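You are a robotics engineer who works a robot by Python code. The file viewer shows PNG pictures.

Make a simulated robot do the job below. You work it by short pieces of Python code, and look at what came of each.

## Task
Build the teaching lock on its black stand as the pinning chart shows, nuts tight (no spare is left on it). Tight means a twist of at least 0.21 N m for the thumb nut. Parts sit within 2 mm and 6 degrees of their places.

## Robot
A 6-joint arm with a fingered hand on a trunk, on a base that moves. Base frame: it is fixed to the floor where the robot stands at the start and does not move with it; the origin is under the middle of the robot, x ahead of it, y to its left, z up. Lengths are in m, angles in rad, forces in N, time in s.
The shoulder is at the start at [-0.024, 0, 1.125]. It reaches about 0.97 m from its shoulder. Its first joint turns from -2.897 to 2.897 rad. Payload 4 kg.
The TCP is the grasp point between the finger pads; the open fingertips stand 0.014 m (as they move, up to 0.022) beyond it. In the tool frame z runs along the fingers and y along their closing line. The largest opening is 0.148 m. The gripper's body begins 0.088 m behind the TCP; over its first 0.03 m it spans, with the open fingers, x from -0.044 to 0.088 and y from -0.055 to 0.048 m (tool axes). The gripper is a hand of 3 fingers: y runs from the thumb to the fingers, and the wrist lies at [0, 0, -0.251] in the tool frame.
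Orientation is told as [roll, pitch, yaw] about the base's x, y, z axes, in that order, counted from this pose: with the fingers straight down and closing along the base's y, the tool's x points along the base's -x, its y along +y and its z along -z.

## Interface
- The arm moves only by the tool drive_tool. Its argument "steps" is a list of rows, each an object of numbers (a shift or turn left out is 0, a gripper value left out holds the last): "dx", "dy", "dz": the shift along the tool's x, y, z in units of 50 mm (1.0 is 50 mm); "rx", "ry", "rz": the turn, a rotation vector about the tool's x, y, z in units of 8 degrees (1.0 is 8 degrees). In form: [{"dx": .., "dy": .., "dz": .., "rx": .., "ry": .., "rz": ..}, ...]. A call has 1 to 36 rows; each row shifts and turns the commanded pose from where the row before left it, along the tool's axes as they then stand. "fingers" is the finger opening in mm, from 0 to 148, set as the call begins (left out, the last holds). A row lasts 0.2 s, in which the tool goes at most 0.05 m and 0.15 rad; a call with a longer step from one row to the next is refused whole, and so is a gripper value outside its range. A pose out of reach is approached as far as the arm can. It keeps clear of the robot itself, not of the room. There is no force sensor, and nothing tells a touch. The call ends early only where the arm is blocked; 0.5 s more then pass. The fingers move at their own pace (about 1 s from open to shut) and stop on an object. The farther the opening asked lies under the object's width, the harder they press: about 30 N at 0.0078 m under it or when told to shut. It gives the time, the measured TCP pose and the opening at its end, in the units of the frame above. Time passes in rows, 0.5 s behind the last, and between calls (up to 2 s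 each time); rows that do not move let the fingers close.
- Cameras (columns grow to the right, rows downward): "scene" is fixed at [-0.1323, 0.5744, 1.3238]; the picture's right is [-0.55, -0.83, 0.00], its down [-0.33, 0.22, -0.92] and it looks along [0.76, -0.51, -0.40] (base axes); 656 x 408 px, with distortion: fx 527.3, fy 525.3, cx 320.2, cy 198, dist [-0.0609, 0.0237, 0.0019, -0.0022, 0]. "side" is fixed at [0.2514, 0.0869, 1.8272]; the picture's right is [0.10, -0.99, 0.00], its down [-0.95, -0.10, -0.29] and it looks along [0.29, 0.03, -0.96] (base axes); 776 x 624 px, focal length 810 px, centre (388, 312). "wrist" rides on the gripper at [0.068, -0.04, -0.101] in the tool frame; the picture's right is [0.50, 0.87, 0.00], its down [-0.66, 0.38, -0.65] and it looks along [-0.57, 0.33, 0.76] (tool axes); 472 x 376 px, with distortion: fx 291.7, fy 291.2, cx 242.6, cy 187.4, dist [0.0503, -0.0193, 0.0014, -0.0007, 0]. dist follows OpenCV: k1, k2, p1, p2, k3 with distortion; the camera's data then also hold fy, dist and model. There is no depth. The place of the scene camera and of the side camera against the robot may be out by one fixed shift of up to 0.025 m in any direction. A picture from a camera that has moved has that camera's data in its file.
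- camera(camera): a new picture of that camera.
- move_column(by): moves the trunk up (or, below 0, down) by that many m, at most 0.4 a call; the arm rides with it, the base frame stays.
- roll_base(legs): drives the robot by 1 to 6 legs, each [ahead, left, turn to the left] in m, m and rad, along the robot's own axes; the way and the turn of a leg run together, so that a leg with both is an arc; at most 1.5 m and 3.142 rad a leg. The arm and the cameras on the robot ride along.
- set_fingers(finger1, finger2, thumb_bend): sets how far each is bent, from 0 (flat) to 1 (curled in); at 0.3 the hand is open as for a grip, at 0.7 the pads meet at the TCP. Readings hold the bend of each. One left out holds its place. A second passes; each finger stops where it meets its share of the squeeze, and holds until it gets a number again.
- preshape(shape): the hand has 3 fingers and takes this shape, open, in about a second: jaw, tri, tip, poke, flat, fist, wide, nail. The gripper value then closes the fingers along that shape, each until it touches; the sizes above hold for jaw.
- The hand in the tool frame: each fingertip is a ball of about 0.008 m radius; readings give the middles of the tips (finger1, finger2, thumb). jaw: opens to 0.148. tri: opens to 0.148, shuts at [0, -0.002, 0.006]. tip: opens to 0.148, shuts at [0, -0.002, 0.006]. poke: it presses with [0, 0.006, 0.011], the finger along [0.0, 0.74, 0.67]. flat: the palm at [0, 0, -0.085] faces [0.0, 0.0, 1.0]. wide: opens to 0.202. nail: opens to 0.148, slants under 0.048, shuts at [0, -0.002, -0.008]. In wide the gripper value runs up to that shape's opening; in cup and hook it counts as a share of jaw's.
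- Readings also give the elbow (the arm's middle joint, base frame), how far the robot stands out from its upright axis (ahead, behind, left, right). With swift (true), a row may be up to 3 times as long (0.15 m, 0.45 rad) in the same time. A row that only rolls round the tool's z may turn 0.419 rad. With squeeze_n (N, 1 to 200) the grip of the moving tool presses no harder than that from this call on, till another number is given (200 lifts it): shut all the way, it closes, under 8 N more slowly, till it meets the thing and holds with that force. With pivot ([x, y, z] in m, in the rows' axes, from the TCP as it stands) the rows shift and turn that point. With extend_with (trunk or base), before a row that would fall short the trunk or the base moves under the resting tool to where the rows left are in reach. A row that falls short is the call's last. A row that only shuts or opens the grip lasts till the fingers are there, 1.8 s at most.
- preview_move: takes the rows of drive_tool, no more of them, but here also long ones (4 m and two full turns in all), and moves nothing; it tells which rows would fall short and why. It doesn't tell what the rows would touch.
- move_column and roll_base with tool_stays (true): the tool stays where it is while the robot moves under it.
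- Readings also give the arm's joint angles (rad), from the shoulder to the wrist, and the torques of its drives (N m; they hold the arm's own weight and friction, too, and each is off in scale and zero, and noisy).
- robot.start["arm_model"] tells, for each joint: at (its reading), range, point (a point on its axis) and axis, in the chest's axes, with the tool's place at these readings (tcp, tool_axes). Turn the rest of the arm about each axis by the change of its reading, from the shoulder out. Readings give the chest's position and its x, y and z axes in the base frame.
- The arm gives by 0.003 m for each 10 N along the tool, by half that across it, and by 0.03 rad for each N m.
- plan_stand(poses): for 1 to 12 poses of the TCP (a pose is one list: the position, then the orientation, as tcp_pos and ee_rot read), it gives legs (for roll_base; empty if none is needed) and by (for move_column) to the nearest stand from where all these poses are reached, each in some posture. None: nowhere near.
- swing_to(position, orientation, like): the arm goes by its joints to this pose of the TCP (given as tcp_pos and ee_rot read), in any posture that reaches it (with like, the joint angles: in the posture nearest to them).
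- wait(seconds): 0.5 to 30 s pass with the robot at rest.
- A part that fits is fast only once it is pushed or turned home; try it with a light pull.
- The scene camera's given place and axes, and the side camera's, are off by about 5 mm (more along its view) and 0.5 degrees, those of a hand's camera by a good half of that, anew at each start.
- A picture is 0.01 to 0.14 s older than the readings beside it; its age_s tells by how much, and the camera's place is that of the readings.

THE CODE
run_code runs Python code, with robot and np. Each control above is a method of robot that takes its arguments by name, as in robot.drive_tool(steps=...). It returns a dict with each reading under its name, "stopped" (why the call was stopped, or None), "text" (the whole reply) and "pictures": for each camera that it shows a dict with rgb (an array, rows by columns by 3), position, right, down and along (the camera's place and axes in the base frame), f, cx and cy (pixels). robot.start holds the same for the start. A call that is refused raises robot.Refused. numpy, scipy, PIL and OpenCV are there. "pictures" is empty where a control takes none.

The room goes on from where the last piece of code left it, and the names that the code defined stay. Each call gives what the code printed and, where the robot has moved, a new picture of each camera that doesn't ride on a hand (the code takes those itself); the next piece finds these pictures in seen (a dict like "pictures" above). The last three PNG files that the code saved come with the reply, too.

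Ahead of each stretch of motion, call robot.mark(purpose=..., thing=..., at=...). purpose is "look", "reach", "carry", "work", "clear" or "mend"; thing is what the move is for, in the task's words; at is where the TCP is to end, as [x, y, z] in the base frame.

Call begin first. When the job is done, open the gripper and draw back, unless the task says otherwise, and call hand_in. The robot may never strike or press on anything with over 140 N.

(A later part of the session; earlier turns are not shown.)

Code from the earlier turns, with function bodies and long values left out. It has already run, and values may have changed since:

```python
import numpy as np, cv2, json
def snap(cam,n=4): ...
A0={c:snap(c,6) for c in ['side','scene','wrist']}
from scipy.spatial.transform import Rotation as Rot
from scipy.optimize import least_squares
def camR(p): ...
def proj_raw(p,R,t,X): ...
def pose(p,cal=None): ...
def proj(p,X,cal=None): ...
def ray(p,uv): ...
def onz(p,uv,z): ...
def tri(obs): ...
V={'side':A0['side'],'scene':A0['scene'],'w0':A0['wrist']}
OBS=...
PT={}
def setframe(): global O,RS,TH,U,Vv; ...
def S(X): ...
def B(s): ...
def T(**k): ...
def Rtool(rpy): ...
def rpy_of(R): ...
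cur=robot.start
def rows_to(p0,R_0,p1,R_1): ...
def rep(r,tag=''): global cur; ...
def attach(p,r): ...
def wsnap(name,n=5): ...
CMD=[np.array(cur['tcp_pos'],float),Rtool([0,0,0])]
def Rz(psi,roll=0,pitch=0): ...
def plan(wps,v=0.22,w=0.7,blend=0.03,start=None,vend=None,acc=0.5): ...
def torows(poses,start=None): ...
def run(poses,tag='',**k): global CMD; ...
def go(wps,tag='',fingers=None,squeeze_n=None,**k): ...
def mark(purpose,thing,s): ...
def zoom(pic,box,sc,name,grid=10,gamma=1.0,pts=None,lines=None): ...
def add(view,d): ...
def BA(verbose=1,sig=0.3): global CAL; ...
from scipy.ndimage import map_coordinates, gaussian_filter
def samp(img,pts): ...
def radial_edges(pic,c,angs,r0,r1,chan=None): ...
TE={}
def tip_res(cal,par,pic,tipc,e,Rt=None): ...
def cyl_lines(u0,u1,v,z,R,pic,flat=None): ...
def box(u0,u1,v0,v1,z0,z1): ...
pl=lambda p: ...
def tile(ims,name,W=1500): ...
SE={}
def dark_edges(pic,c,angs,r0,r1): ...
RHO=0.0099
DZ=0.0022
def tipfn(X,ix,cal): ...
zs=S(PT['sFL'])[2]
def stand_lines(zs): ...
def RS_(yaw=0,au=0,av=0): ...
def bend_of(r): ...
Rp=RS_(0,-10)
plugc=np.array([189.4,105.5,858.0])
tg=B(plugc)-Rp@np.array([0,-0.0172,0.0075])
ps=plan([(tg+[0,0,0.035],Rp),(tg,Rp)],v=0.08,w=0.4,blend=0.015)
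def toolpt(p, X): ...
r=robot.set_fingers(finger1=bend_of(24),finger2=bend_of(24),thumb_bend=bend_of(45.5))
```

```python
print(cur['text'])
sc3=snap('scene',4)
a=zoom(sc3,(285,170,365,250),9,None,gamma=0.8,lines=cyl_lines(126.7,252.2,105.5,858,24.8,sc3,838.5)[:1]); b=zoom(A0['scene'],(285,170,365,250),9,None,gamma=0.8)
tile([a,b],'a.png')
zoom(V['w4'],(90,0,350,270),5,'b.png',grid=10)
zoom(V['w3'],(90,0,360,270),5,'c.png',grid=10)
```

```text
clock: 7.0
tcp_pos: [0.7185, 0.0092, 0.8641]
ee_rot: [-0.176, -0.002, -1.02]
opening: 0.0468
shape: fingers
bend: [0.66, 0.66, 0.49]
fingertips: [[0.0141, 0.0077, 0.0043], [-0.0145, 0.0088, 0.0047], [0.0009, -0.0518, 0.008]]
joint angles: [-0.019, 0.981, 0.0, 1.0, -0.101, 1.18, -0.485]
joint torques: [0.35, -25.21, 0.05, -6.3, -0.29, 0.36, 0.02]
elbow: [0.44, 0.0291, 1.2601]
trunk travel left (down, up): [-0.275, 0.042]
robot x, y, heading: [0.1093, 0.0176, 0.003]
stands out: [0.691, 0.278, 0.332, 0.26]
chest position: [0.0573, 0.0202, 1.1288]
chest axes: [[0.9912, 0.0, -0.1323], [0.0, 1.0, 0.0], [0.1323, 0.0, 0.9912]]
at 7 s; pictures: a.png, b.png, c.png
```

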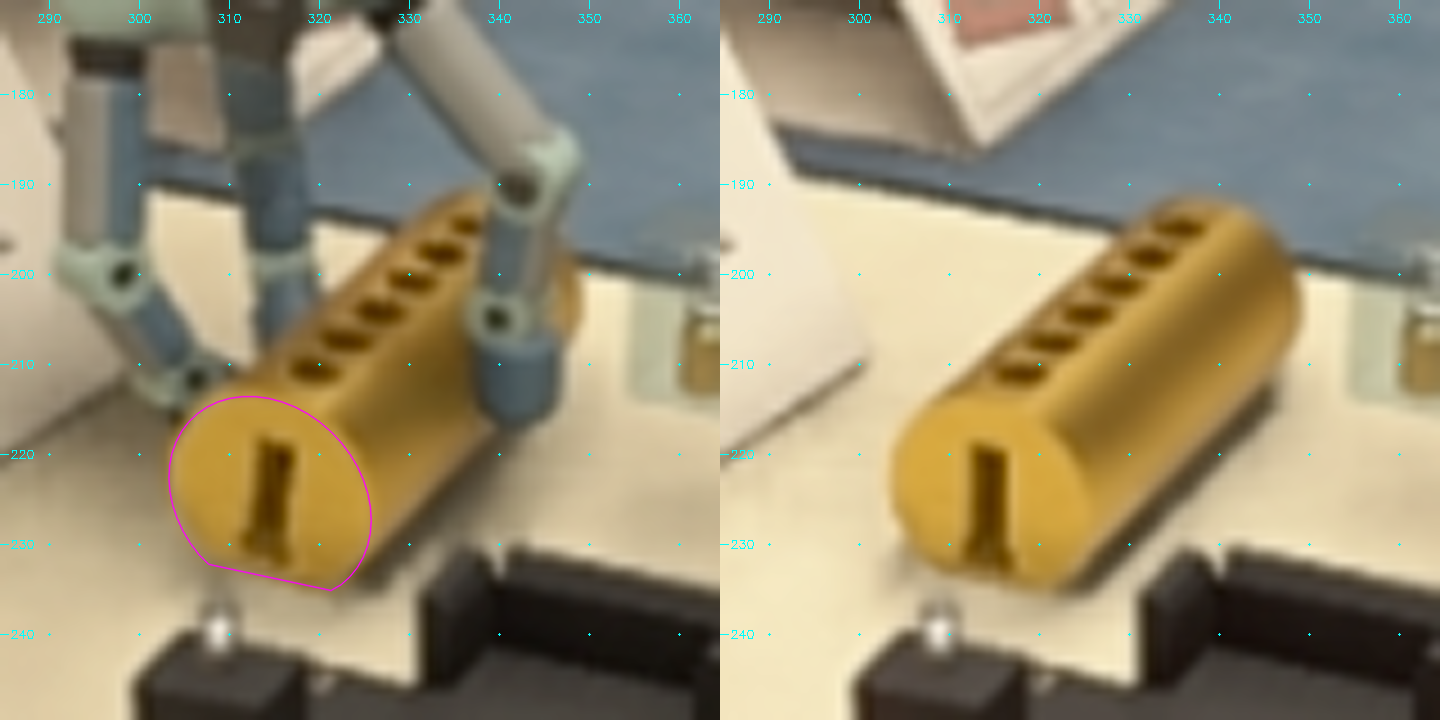

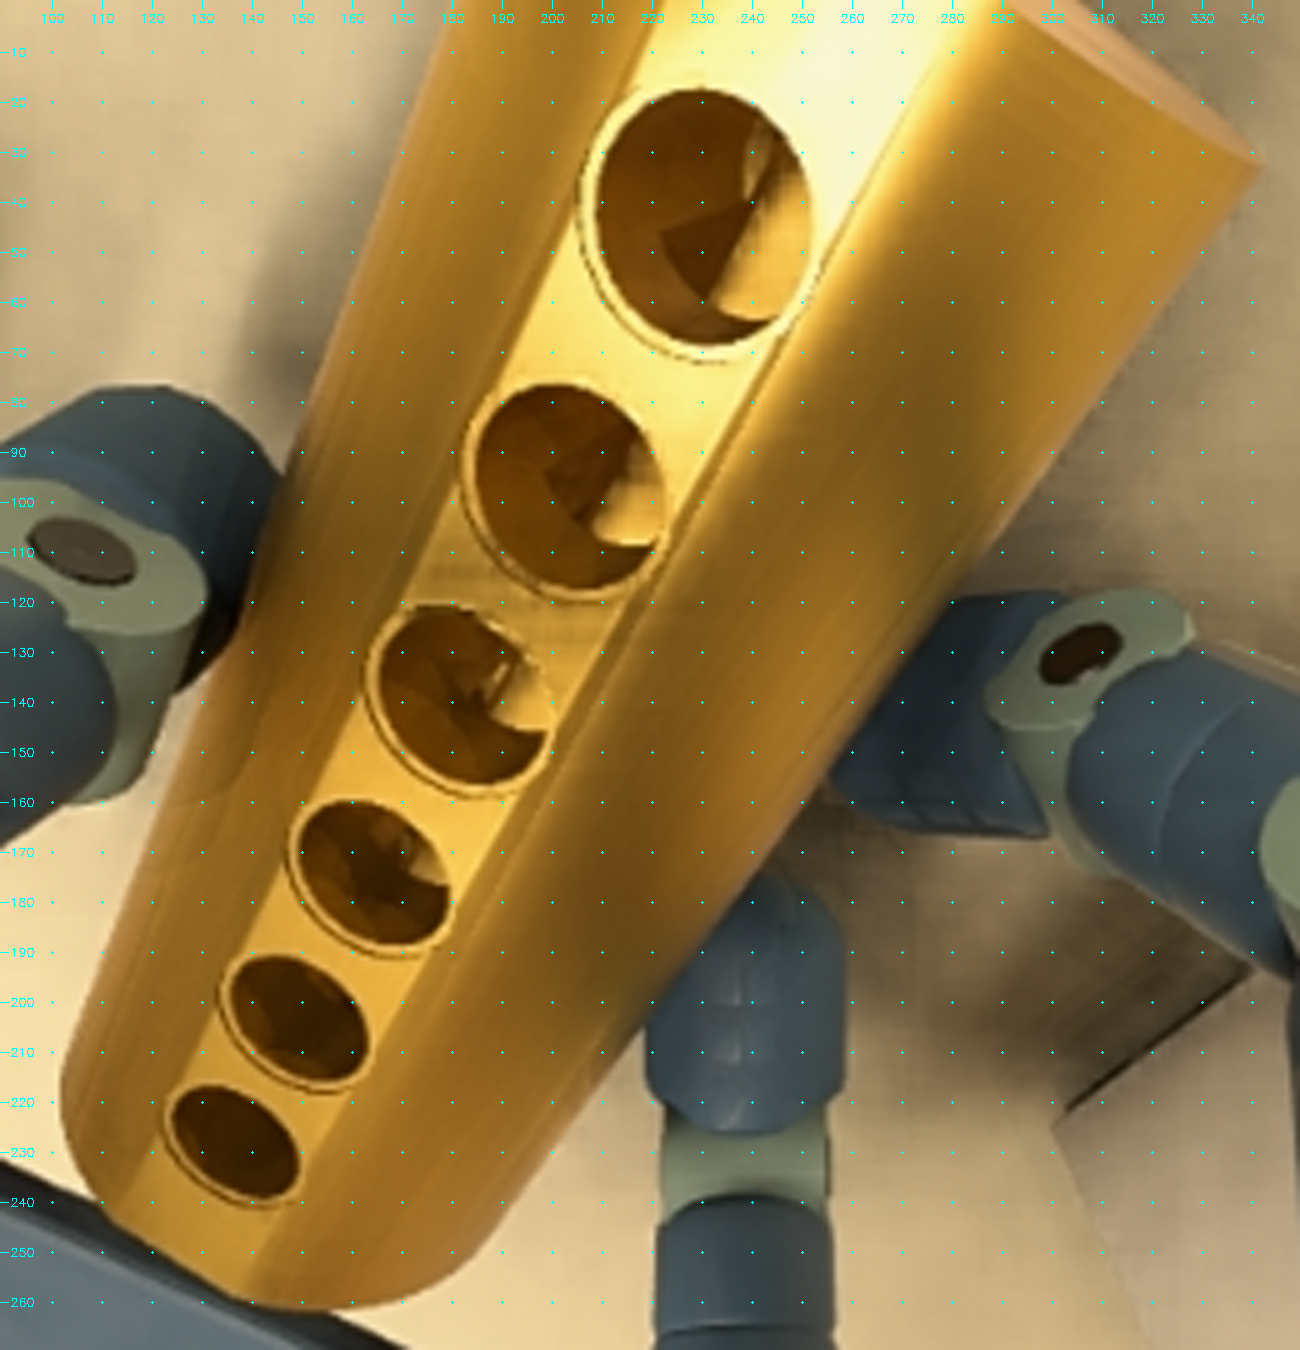

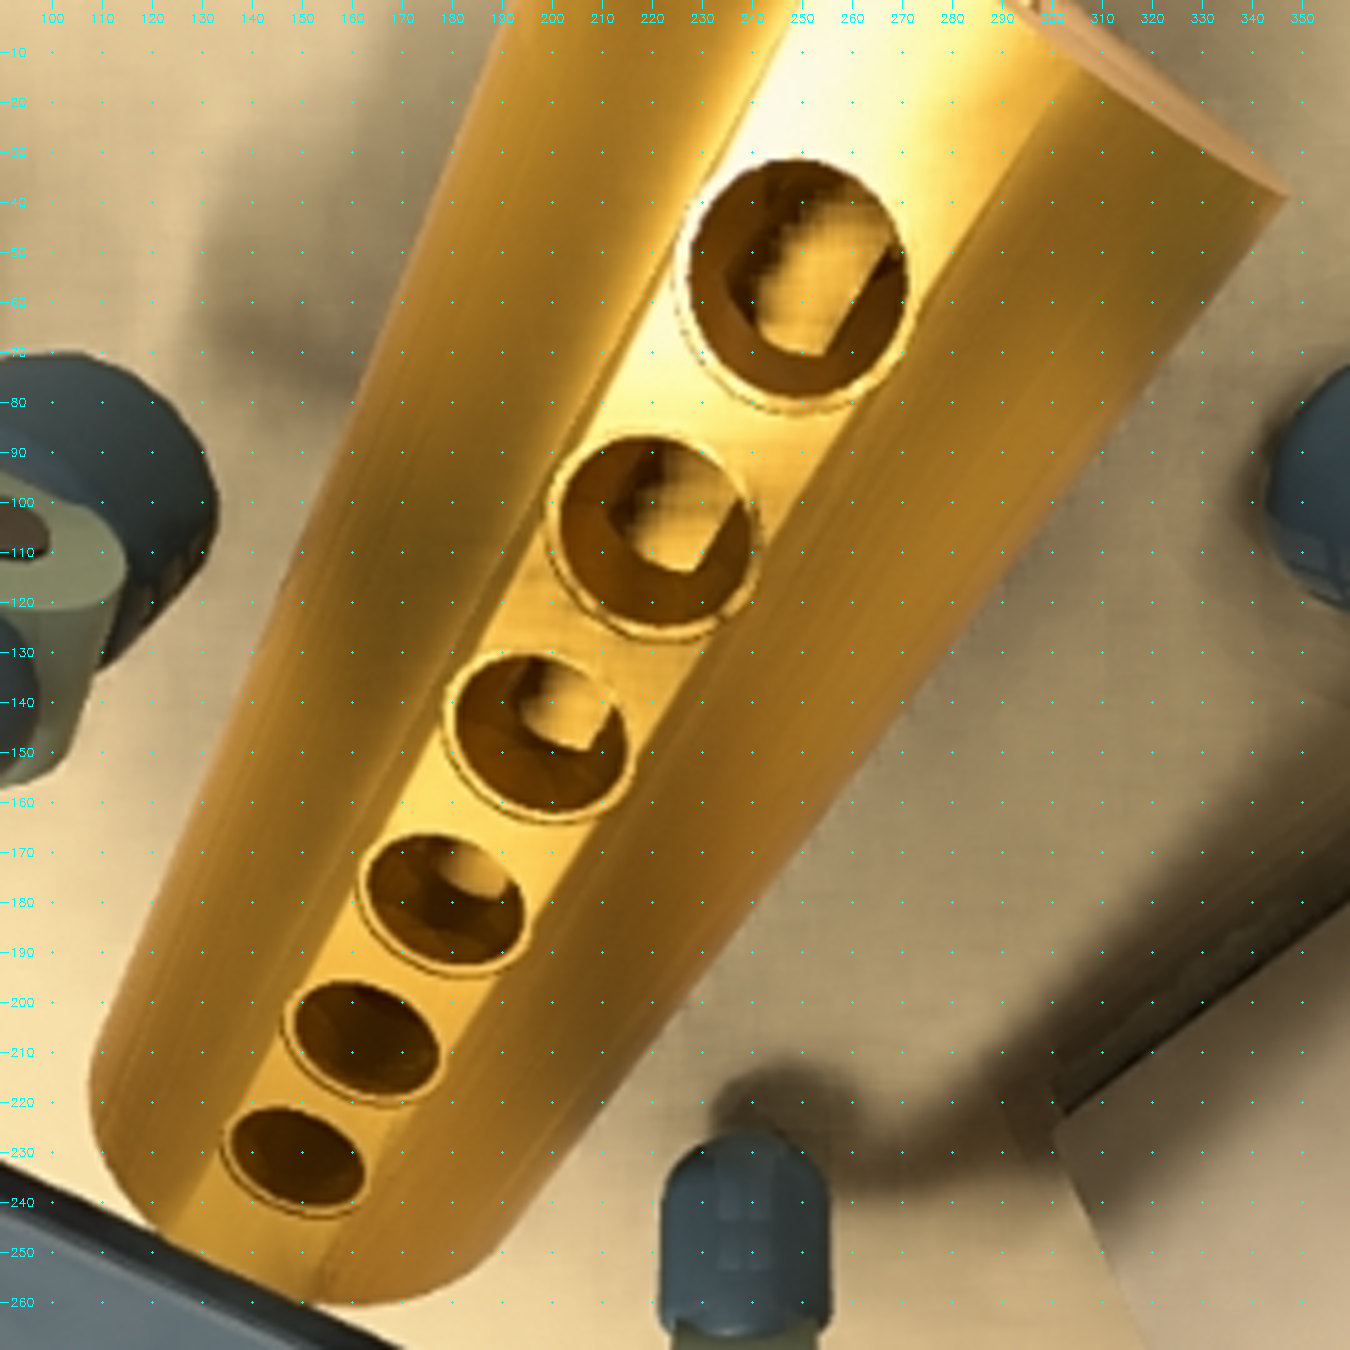

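```python
def edge_find(pic,q,nrm,rng,pol=0):
    rgb=pic['rgb'].astype(float); rr=np.arange(-rng-1.5,rng+1.51,0.25)
    pts=q[:,None,:]+rr[None,:,None]*nrm[:,None,:]
    s=np.stack([samp(rgb[...,c],pts) for c in range(3)],-1)
    s=gaussian_filter(s,(0,2,0)); g=np.gradient(s,axis=1)
    d=np.linalg.norm(g,axis=2)
    if np.any(pol): d=np.where((np.asarray(pol)*np.ones(len(q)))[:,None]*g.sum(2)>=0,d,0)
    d[:,np.abs(rr)>rng]=0
    i=np.clip(np.argmax(d,1),1,len(rr)-2); k=np.arange(len(q))
    a,b,c=d[k,i-1],d[k,i],d[k,i+1]; off=np.clip(0.5*(a-c)/(a-2*b+c-1e-9),-1,1)
    return rr[i]+off*0.25,b*4
def efit(model,x0,pics,sig,rngs=(5,3,2,1.5),minG=6,ok=None):
    """model(x,pic)-> list of (Nx3 base points); fits x to the picture edges"""
    x=np.array(x0,float); x0=x.copy(); sig=np.array(sig,float)
    for rng in rngs:
        dat=[]
        for p in pics:
            Ls=model(x,p); q=[];n=[]
            for L_ in Ls:
                a=proj(p,L_); t=np.gradient(a,axis=0); t/=np.linalg.norm(t,axis=1,keepdims=True)+1e-9
                q.append(a); n.append(np.c_[t[:,1],-t[:,0]])
            q=np.vstack(q); n=np.vstack(n); o,g=edge_find(p,q,n,rng)
            H,W=p['rgb'].shape[:2]; m=(g>minG)&(q[:,0]>3)&(q[:,0]<W-4)&(q[:,1]>3)&(q[:,1]<H-4)&(np.abs(o)<rng-0.2)
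            if ok is not None: m&=ok(p,q)
            dat.append((p,q+o[:,None]*n,n,m))
        def f(x):
            r=[(((proj(p,np.vstack(model(x,p)))-e)*n).sum(1))[m]/0.5 for p,e,n,m in dat]
            return np.concatenate(r+[(x-x0)/sig])
        s=least_squares(f,x,loss='cauchy',f_scale=1.5,x_scale=np.minimum(sig,1)); x=s.x
    res=s.fun[:-len(x)]*0.5
    efit.dat=dat; efit.sd=np.sqrt(np.diag(np.linalg.pinv(s.jac.T@s.jac)))
    print('efit',np.round(x,2),'n',len(res),'med',np.round(np.median(np.abs(res)),2),'sd',np.round(efit.sd,2))
    return x
def Bs(P): return O+np.asarray(P,float)/1000@RS.T
def rigid(x,P):  # x: u,v,z, rot about u,v,z (deg); P local mm -> base
    return Bs(np.asarray(P,float)@Rot.from_euler('xyz',x[3:6],degrees=True).as_matrix().T+x[:3])
def circ(c,r,n=24,a0=0,a1=360):
    a=np.radians(np.linspace(a0,a1,n,endpoint=(a1-a0<360))); return np.c_[c[0]+r*np.cos(a),c[1]+r*np.sin(a),np.full(n,c[2])]
def seg(a,b,n=12): return np.linspace(a,b,n)
def plug_model(x,p):
    Rr,zt,rh,ue=x[6:10]
    L=[circ((-46.5+18*i,0,zt),rh,24) for i in range(6)]
    c=(S(pose(p)[1])-x[:3])@Rot.from_euler('xyz',x[3:6],degrees=True).as_matrix()
    D=np.hypot(c[1],c[2]); b=np.arctan2(c[2],c[1]); g=np.arccos(Rr/D)
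    for s in (-1,1): L.append(seg((-60,Rr*np.cos(b+s*g),Rr*np.sin(b+s*g)),(60,Rr*np.cos(b+s*g),Rr*np.sin(b+s*g)),40))
    a=np.linspace(b-g,b+g,24)
    for u in ([ue] if c[0]<0 else [-ue]): L.append(np.c_[np.full(24,u),Rr*np.cos(a),np.minimum(Rr*np.sin(a),zt+0.6)])
    return [rigid(x,l) for l in L]
def draw(p,model,x,box,sc,name,gamma=1.0,grid=20):
    return zoom(p,box,sc,name,grid=grid,gamma=gamma,lines=[S(l) for l in model(x,p)])
xp=efit(plug_model,[189.4,105.5,858,0,0,0,24.8,23.7,6.2,62.8],[V['w3'],V['w2'],V['w1'],V['side']],[2,2,2,0.01,0.01,1,1,1,1,1],rngs=(3,2,1.5))
for h,uv in zip(range(6),[(230,42.8),(203.4,97),(182.3,138.7),(164,174),(149.3,203.2),(136.4,228)]): OBS.setdefault('g%d'%h,{})
hp=np.array([(230,42.8),(203.4,97),(182.3,138.7),(164,174),(149.3,203.2),(136.4,228)])
for h in range(6): OBS.pop('g%d'%h)
V['w4']['d']=V['w3']['d']
x=xp.copy(); x[3]=6
s=least_squares(lambda y:np.r_[(proj(V['w4'],rigid(y,[(-46.5+18*i,0,xp[7]) for i in range(6)]))-hp).ravel(),(y[3]-6)*10],x[:6]); x[:6]=s.x; print(x)
xg=efit(plug_model,x,[V['w4']],[2,2,2,5,3,3,.01,.01,.01,.01],rngs=(4,3,2,1.5))
tile([draw(V['w3'],plug_model,xp,(90,0,360,270),2.7,None),draw(V['w4'],plug_model,xg,(90,0,360,270),2.7,None)],'a.png')
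print(S(V['w4']['tcp']),toolpt(V['w4'],B(xg[:3])),toolpt(V['w3'],B(xp[:3])))
```

```text
efit [189.92 105.7  857.73  -0.01   0.    -0.03  24.84  23.32   6.37  62.45] n 976 med 0.15 sd [0.04 0.02 0.1  0.01 0.01 0.02 0.03 0.1  0.02 0.09]
[190.3904 102.4376 859.1315   6.      -0.4052   0.4164  24.8423  23.3192   6.3662  62.4528]
efit [190.21 103.44 859.61   8.13   0.14   0.39  24.84  23.32   6.39  62.45] n 234 med 0.13 sd [0.09 0.03 0.1  0.1  0.09 0.03 0.01 0.01 0.02 0.01]
[190.6683 125.2022 864.1   ] [ -0.0492 -21.0763   8.5487] [ -0.445  -18.3144  10.1936]
at 7 s; pictures: a.png
```

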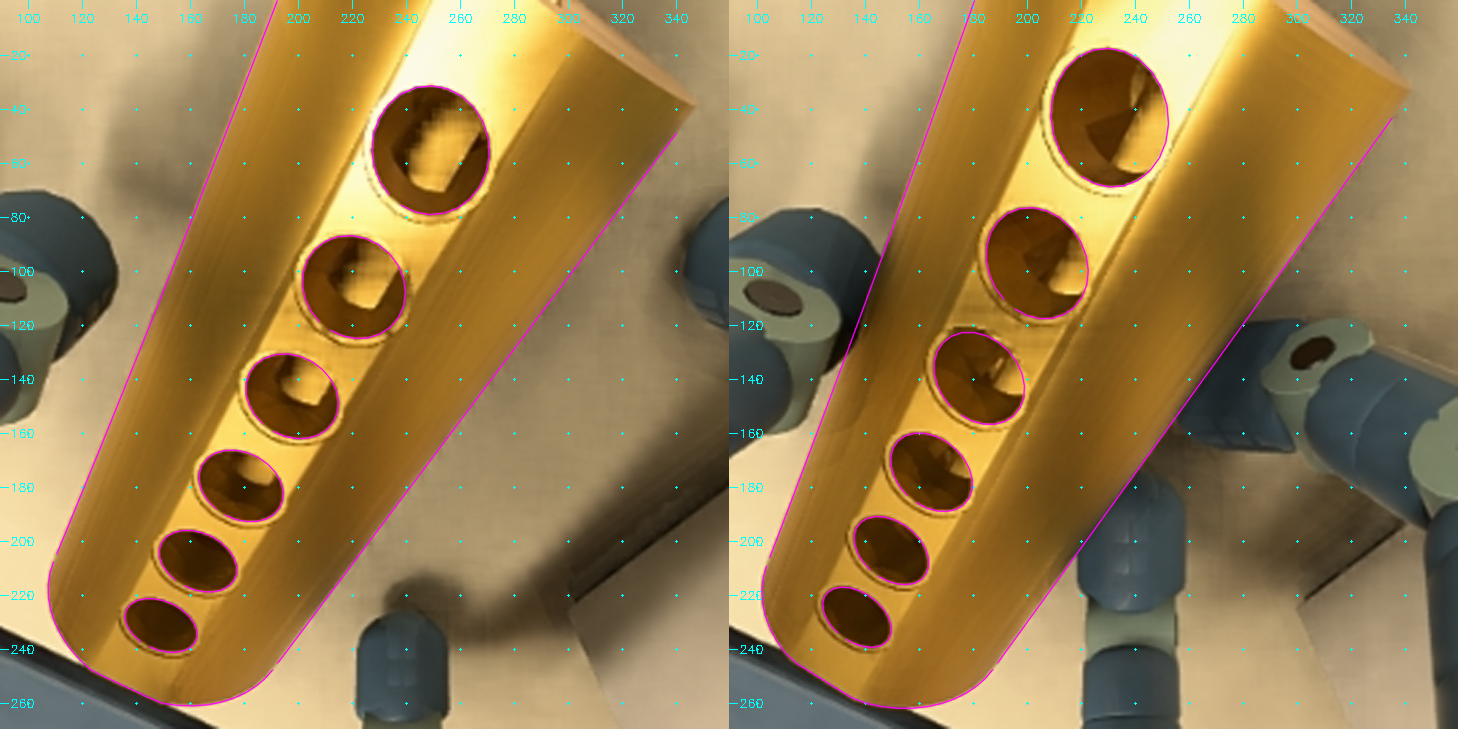

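```python
def objpose(x): return B(x[:3]), RS@Rot.from_euler('xyz',x[3:6],degrees=True).as_matrix()
def tcp_of_view(p):
    d=p.get('d',np.zeros(6)); Rd=Rot.from_rotvec(d[3:]).as_matrix()
    return p['position']+d[:3]+Rd@(p['tcp']-p['position']), Rd@p['Rt']
def inhand(p,x):
    t,R=tcp_of_view(p); po,Ro=objpose(x); return R.T@(po-t), R.T@Ro
def tcp_for(ih,x):
    po,Ro=objpose(np.array(x,float)); R=Ro@ih[1].T; return po-R@ih[0],R
IH=inhand(V['w4'],xg)
a=(CMD[0]+[0,0,0.075],CMD[1]); b=tcp_for(IH,(0,0,945,0,0,0)); c=tcp_for(IH,(0,0,919,0,0,0))
print(S(c[0]),np.degrees(rpy_of(c[1])))
ps=plan([a,b,c],v=0.15,acc=0.3,blend=[0.03,0.02])
mark('carry','plug',S(tcp_for(IH,(0,0,889.5,0,0,0))[0]))
r=run(ps,'plug over stand')
wsnap('w5')
zoom(V['w5'],(0,0,472,376),3,'a.png',grid=20,gamma=0.7,lines=stand_lines(zs),pts=proj(V['w5'],np.array([PT[n] for n in ('sFL','sFR','sNL','sNR','studF','studN')])))
```

```text
[  0.0475  22.6925 920.5307] [-18.2177  -0.2879 -58.742 ]
plug over stand t 10.0 stop None tcp [0.5321 0.1186 0.9208] S [ -0.1  23.5 920.8] rpy [-18.05  -0.46 -58.73] open 0.0471 fingers bend [0.66, 0.66, 0.49]
   tips [[14.9, 7.2, 3.1], [-16.3, 7.2, 2.5], [-0.2, -53.4, 7.9]] q [-0.272, 0.565, 0.0, 1.707, -0.147, 1.047, -0.176] tau [-0.77, -21.63, -0.05, -5.86, -0.12, 0.75, -0.05]
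   rows 13 meas-cmd S mm [-0.1  0.8  0.3] mrad [ 2.9 -3.   0.3]
cam raw-minus-model (tool mm) [ 0.  -1.4 -0.3] rot mrad [-0.6 -1.7 -0.2]
at 10 s; pictures: scene, side, a.png
```

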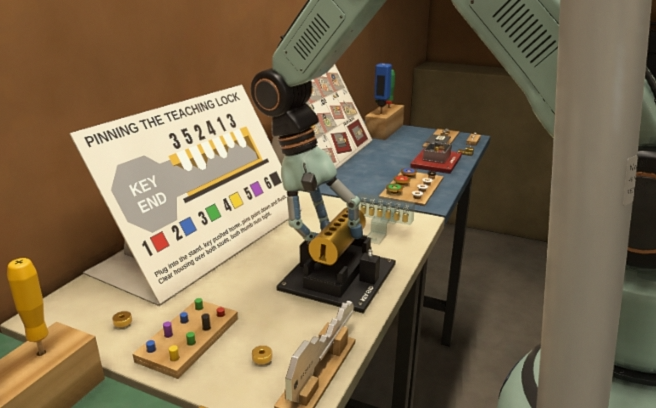

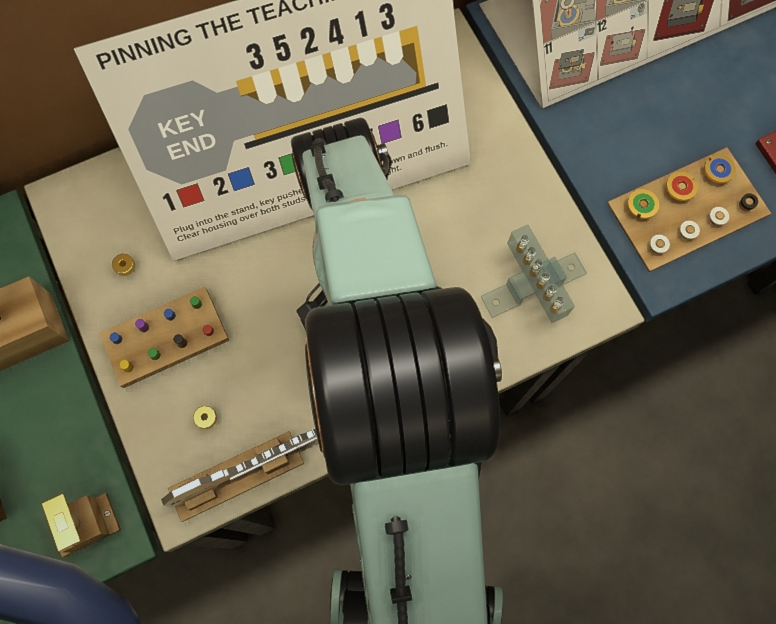

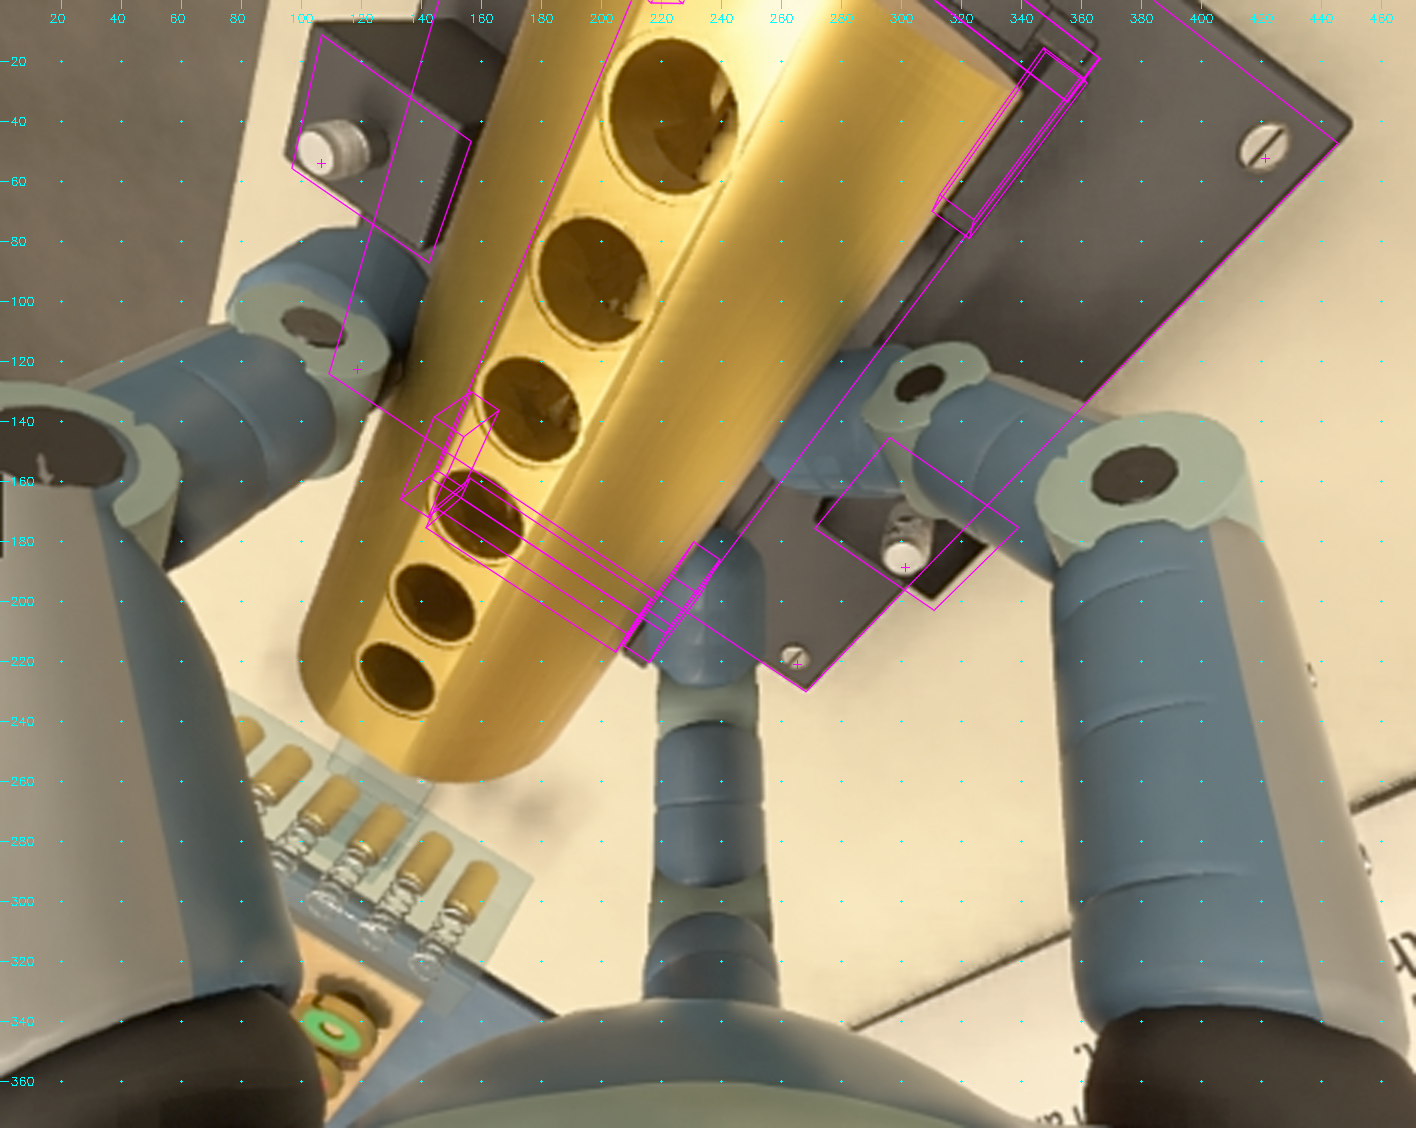

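```python
p=V['w5']
tile([zoom(p,(85,0,165,90),8,None),zoom(p,(400,25,460,75),10,None),zoom(p,(250,160,345,240),8,None),zoom(p,(300,0,380,85),8,None,gamma=0.5)],'a.png')
sc4=snap('scene',4); zoom(sc4,(280,180,400,310),10,'b.png',gamma=0.7)
```

```text
at 10 s; pictures: a.png, b.png
```

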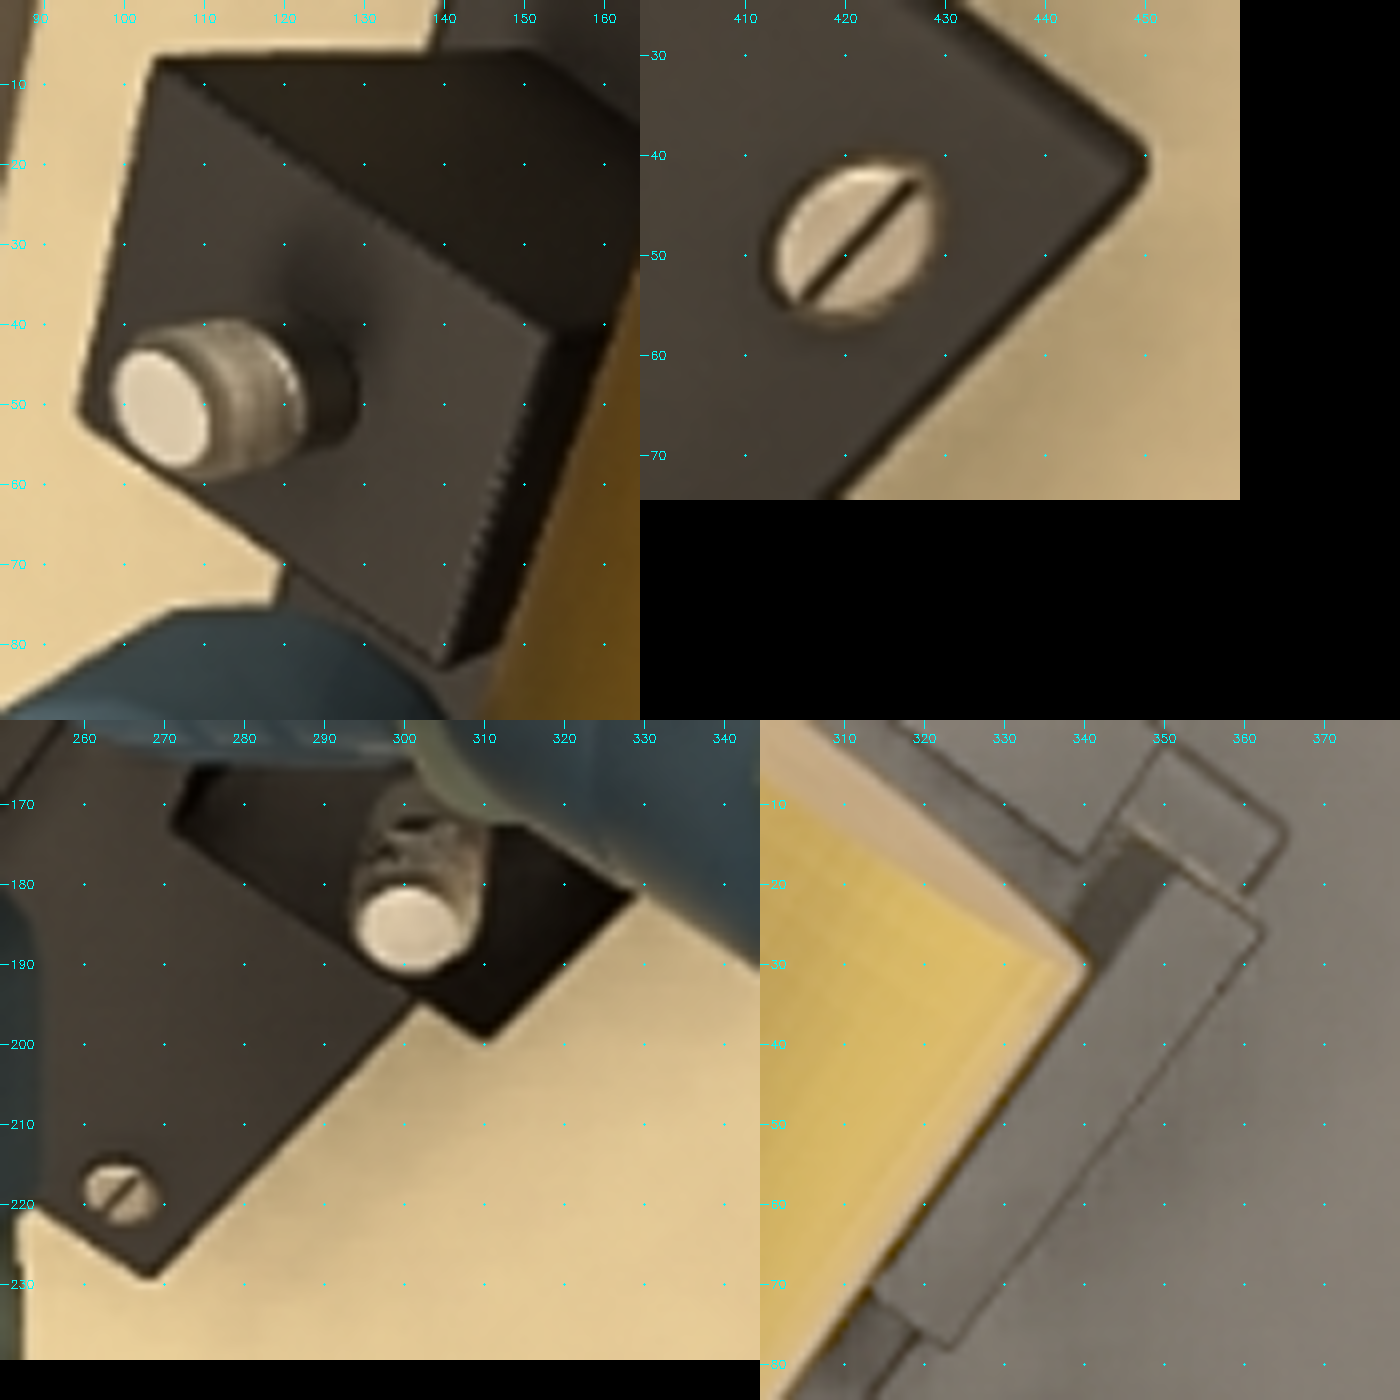

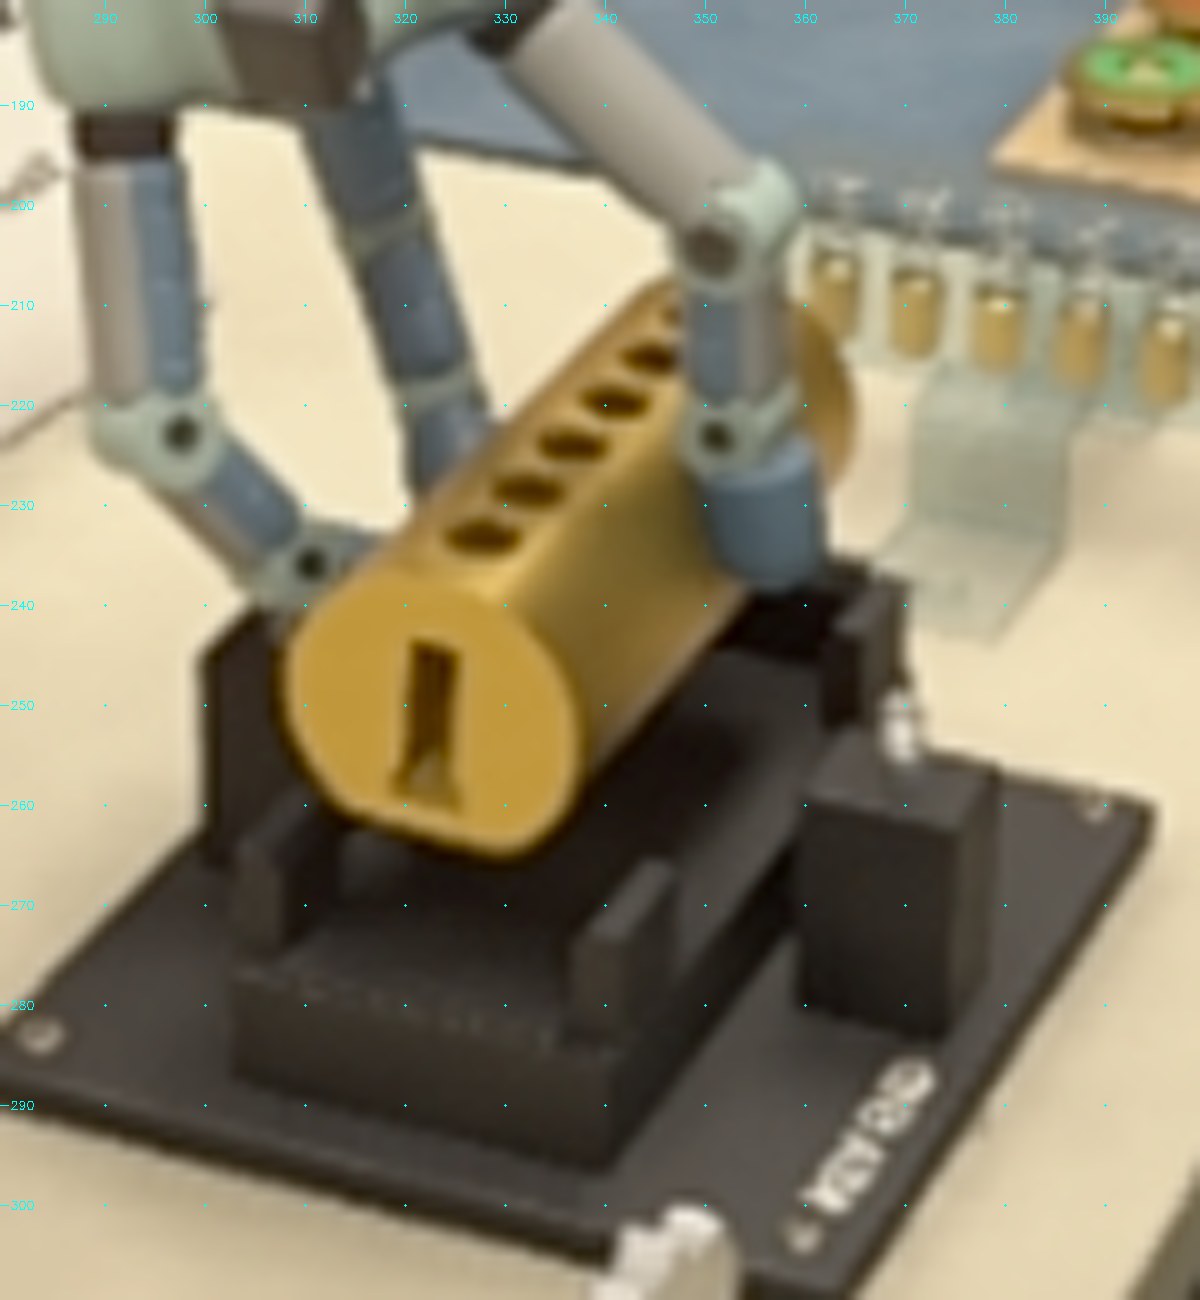

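```python
add('w5',dict(studN=(104.6,50.3),sFL=(421.3,48.6),studF=(300.5,185.6),sFR=(264.6,218.7)))
BA(2)
x=np.r_[0,-1,919,3,0,0,xp[6:]]
hp=np.array([(674,117),(594,280),(531,408),(478,514),(434,602),(397,676)])/3-0.5
s=least_squares(lambda y:np.r_[(proj(V['w5'],rigid(y,[(-46.5+18*i,0,xp[7]) for i in range(6)]))-hp).ravel(),(y[3]-3)*10],x[:6]); x[:6]=s.x
x5=efit(plug_model,x,[V['w5']],[2,2,2,5,3,3,.01,.01,.01,.01],rngs=(4,3,2,1.5))
IH=inhand(V['w5'],x5); print(IH[0]*1000)
zs=S(PT['sFL'])[2]
def stand_lines(zs):
    zp=zs-1.2; zb=zs+22.3; zw=zs+41.5; zq=zs+41.5
    L=box(-80.5,80.5,-75.5,75.5,zp-8,zp)[1:2]+box(-70,70,-33,33,zp,zb)[1:2]
    for s in(-1,1):
        L+=box(-11,11,s*42,s*69,zp,zq)[1:2]
        for t in (-1,1): L+=box(t*43,t*67,s*27,s*33,zb,zw)[1:2]
    L+=box(65,71,-25,25,zb,zw)[1:2]+box(-70,-63.5,-25,25,zb,zb+2)[1:2]
    return L
zoom(V['w5'],(80,0,460,280),4,'a.png',grid=20,gamma=0.7,lines=stand_lines(zs)+[S(l) for l in plug_model(x5,V['w5'])])
zoom(sc4,(280,190,400,310),10,'b.png',gamma=0.7,lines=stand_lines(zs)+[S(l) for l in plug_model(x5,sc4)]+[S(rigid(x5,l)) for l in cyl_lines(-62.5,62.5,0,0,24.85,sc4,-19.5)[:1]])
print(S(onz(V['w5'],[(339.6,17.3),(345.5,13),(350.5,3),(365.8,13.3)],(zs+22.3)/1000)),S(onz(V['w5'],[(362.7,26),(351.8,19),(323,78)],(zs+41.5)/1000)))
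```

```text
frame [0.5116 0.1065 0.    ] [31.5421 31.5296]
cost 37.33624045583366 {'side': array([  2.4,  -0.6, -10.5,   5.9,   9.3,  -1.7]), 'scene': array([ 1.9, -9.1,  9.9,  0.2,  2.9,  0.8]), 'wrist': array([ 1.7,  1.6, -0.8, -1.9,  3.5, -0.2])} sd wrist [0.4 0.4 0.7 1.8 1.8 2. ]
w0 tcp corr [-0.3 -0.4  0.1] [ 0.1  0.9 -1.1] rms 0.13 max 0.5
w1 tcp corr [0.4 0.2 0.2] [ 0.3 -0.9 -0.6] rms 0.13 max 0.4
w2 tcp corr [ 0.3 -1.   0.2] [-0.7  0.9  1.9] rms 0.33 max 0.8
w3 tcp corr [-0.8  0.3  0.1] [-0.1  0.   0.9] rms 0.11 max 0.3
w5 tcp corr [0.7 0.9 0.2] [ 0.7 -0.8  0.1] rms 0.06 max 0.1
sFL [-72.8  67.6 847.9] [0.6 0.6 0.8] {}
sFR [ 72.8  67.8 847.9] [0.6 0.6 0.8] {}
sNL [-72.9 -67.6 847.9] [0.6 0.7 0.8] {}
sNR [ 72.9 -67.8 847.9] [0.6 0.6 0.8] {}
studF [ -0.2  55.5 903.5] [0.6 0.5 0.8] {}
studN [ -0.3 -55.7 903.6] [0.5 0.5 0.7] {}
blueA [-300.4  149.3  863.5] [1.1 1.2 1.2] {}
purple [-264.7  149.3  870.6] [1.  1.1 1.1] {}
blueB [-228.9  149.3  863.4] [1.  1.  1.1] {}
greenA [-192.9  149.2  866. ] [0.9 0.9 1.1] {}
yellow [-300.5  109.3  868.7] [1.  1.1 1.1] {}
greenB [-264.9  109.3  865.7] [1.  1.1 1.1] {}
black [-229.1  109.5  872.9] [0.9 1.  1. ] {}
red [-193.   109.3  861. ] [0.9 0.9 1.1] {}
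nutF [-259.5  243.   851.5] [1.2 1.1 1.1] {}
nutN [-238.9   11.3  851.5] [0.8 1.  1.1] {}
h1 [143.2 105.8 881.7] [0.6 0.5 0.8] {}
h2 [161.2 105.7 881.8] [0.6 0.5 0.8] {}
h3 [179.2 105.7 881.7] [0.6 0.5 0.8] {}
h4 [197.3 105.7 881.7] [0.6 0.6 0.8] {}
h5 [215.  105.5 881.8] [0.7 0.6 0.8] {}
h6 [232.9 105.5 881.8] [0.7 0.6 0.8] {}
hoL [155.1 -10.2 840.1] [1.1 0.6 2.1] {}
hoR [267.8 -10.1 839.4] [1.2 0.8 2. ] {}
chartL [-199.8  223.6  839.3] [1.1 1.  1.1] {}
chartR [217.3 180.7 839.3] [1.  0.7 1.1] {'w2': [0.8, -0.7]}
trNL [-318.    91.6  851.1] [1.  1.2 1.1] {}
trNR [-175.1   91.9  851.1] [0.8 0.9 1.1] {}
trFL [-318.4  166.9  851.1] [1.1 1.2 1.1] {}
trFR [-175.2  167.2  851.1] [1.  0.9 1.1] {}
efit [  0.77   0.85 919.89   2.62  -0.11  -0.19  24.85  23.32   6.37  62.45] n 239 med 0.12 sd [0.08 0.03 0.08 0.09 0.07 0.03 0.01 0.01 0.01 0.01]
[  0.2836 -22.3145   8.3964]
[[-63.6353  24.5259 870.1806]
 [-66.1722  25.5865 870.1806]
 [-70.0385  24.8708 870.1806]
 [-70.4237  32.9225 870.1806]] [[-66.4655  33.4725 889.3806]
 [-66.1459  28.3855 889.3806]
 [-43.1237  33.346  889.3806]]
at 10 s; pictures: a.png, b.png
```

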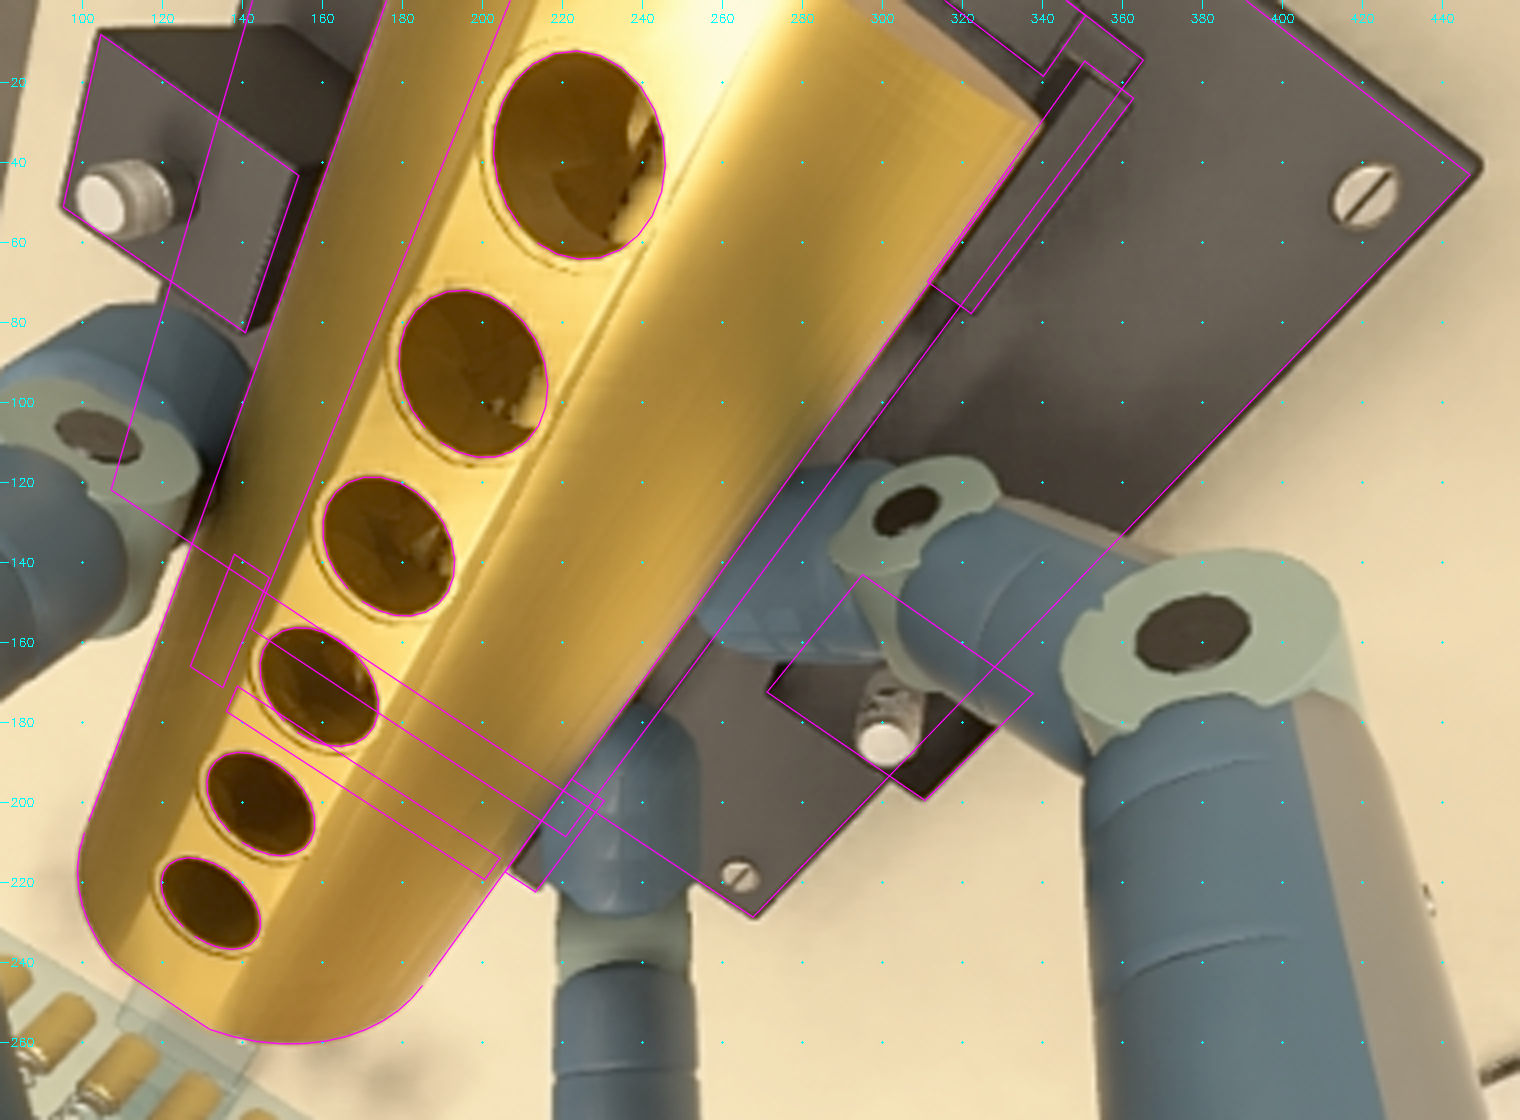

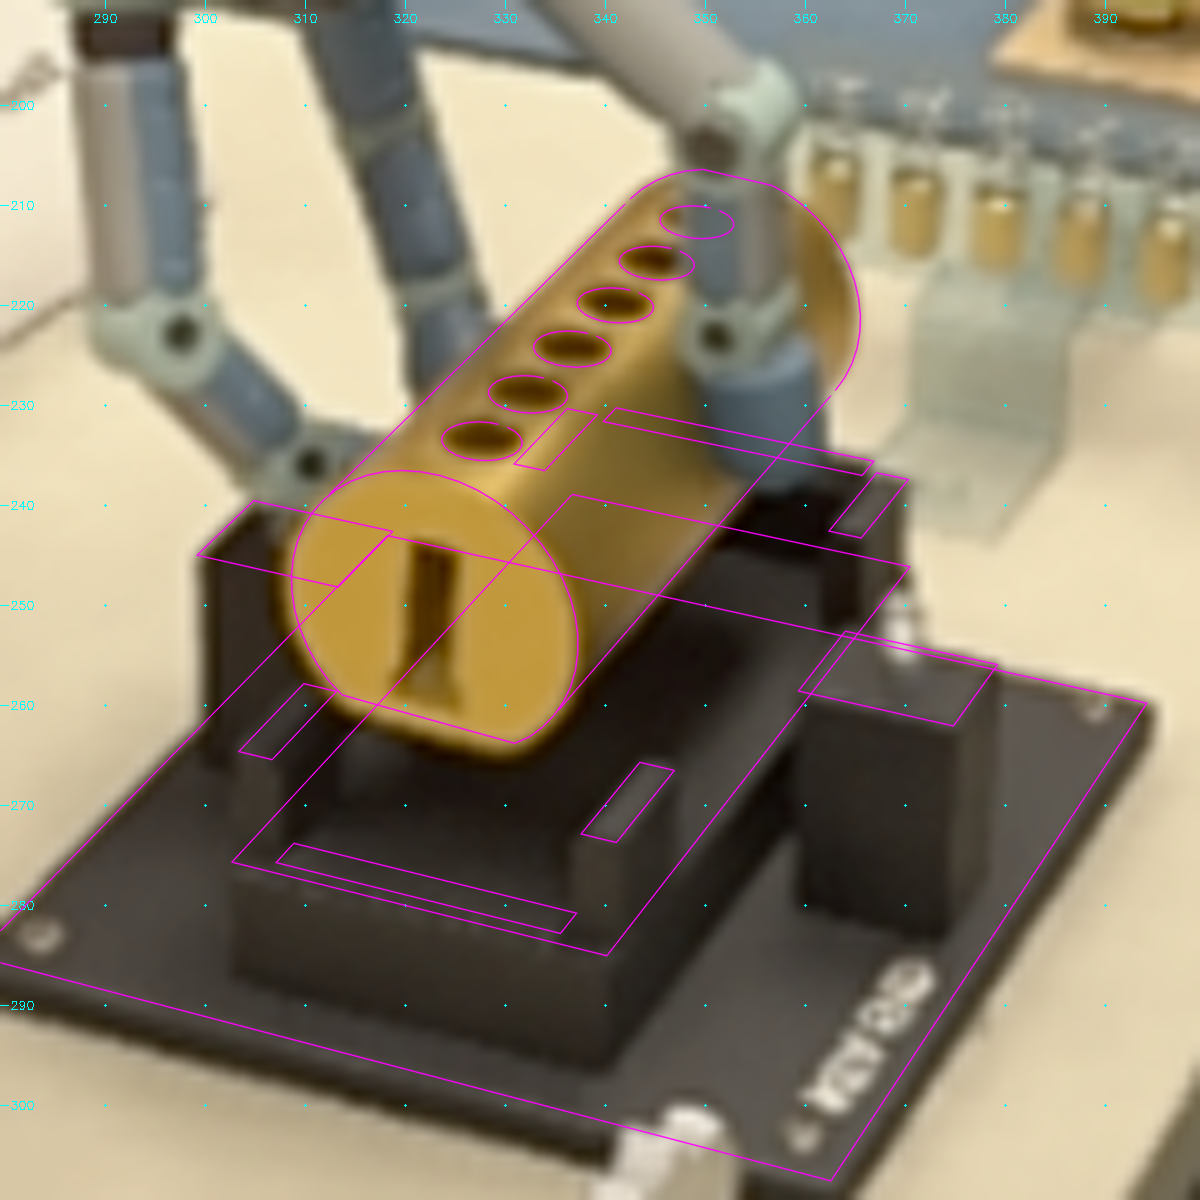

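```python
def rel(p,tg):
    """commanded pose that takes the hand from where view p found it to the wanted true pose tg"""
    t,R=tcp_of_view(p); return CMD[0]+(tg[0]-t), tg[1]@R.T@CMD[1]
a=rel(V['w5'],tcp_for(IH,(0,0,908,0,0,0))); b=rel(V['w5'],tcp_for(IH,(0,0,889.3,0,0,0)))
r=go([a,b],'plug down',v=0.04,w=0.15,blend=0.004,vend=(0.008,0.015))
wsnap('w6'); sc5=snap('scene',4)
zoom(V['w6'],(0,0,472,376),3,'a.png',grid=20,gamma=0.7,lines=stand_lines(zs),pts=proj(V['w6'],np.array([PT[n] for n in ('sFL','sFR','sNL','sNR','studF','studN')])))
x0=np.r_[0,0,889.3,0,0,0,xp[6:]]
zoom(sc5,(280,200,400,310),10,'b.png',gamma=0.7,lines=[S(l) for l in plug_model(x0,sc4)]+[S(rigid(x0,l)) for l in cyl_lines(-62.5,62.5,0,0,24.85,sc4,-21)[:1]])
```

```text
plug down t 11.7 stop None tcp [0.5314 0.1187 0.8908] S [  0.   23.2 890.8] rpy [-20.86   0.   -58.61] open 0.0471 fingers bend [0.66, 0.66, 0.49]
   tips [[14.9, 7.2, 3.1], [-16.3, 7.2, 2.5], [-0.2, -53.4, 7.9]] q [-0.274, 0.651, 0.0, 1.667, -0.152, 1.056, -0.169] tau [-0.64, -20.99, -0.16, -5.54, -0.02, 0.83, -0.03]
   rows 6 meas-cmd S mm [0.3 1.1 1.9] mrad [-0.4  3.2 -1.2]
cam raw-minus-model (tool mm) [ 1.5 -0.6  2. ] rot mrad [ 0.8 -1.3 -1.9]
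at 12 s; pictures: scene, side, a.png, b.png
```

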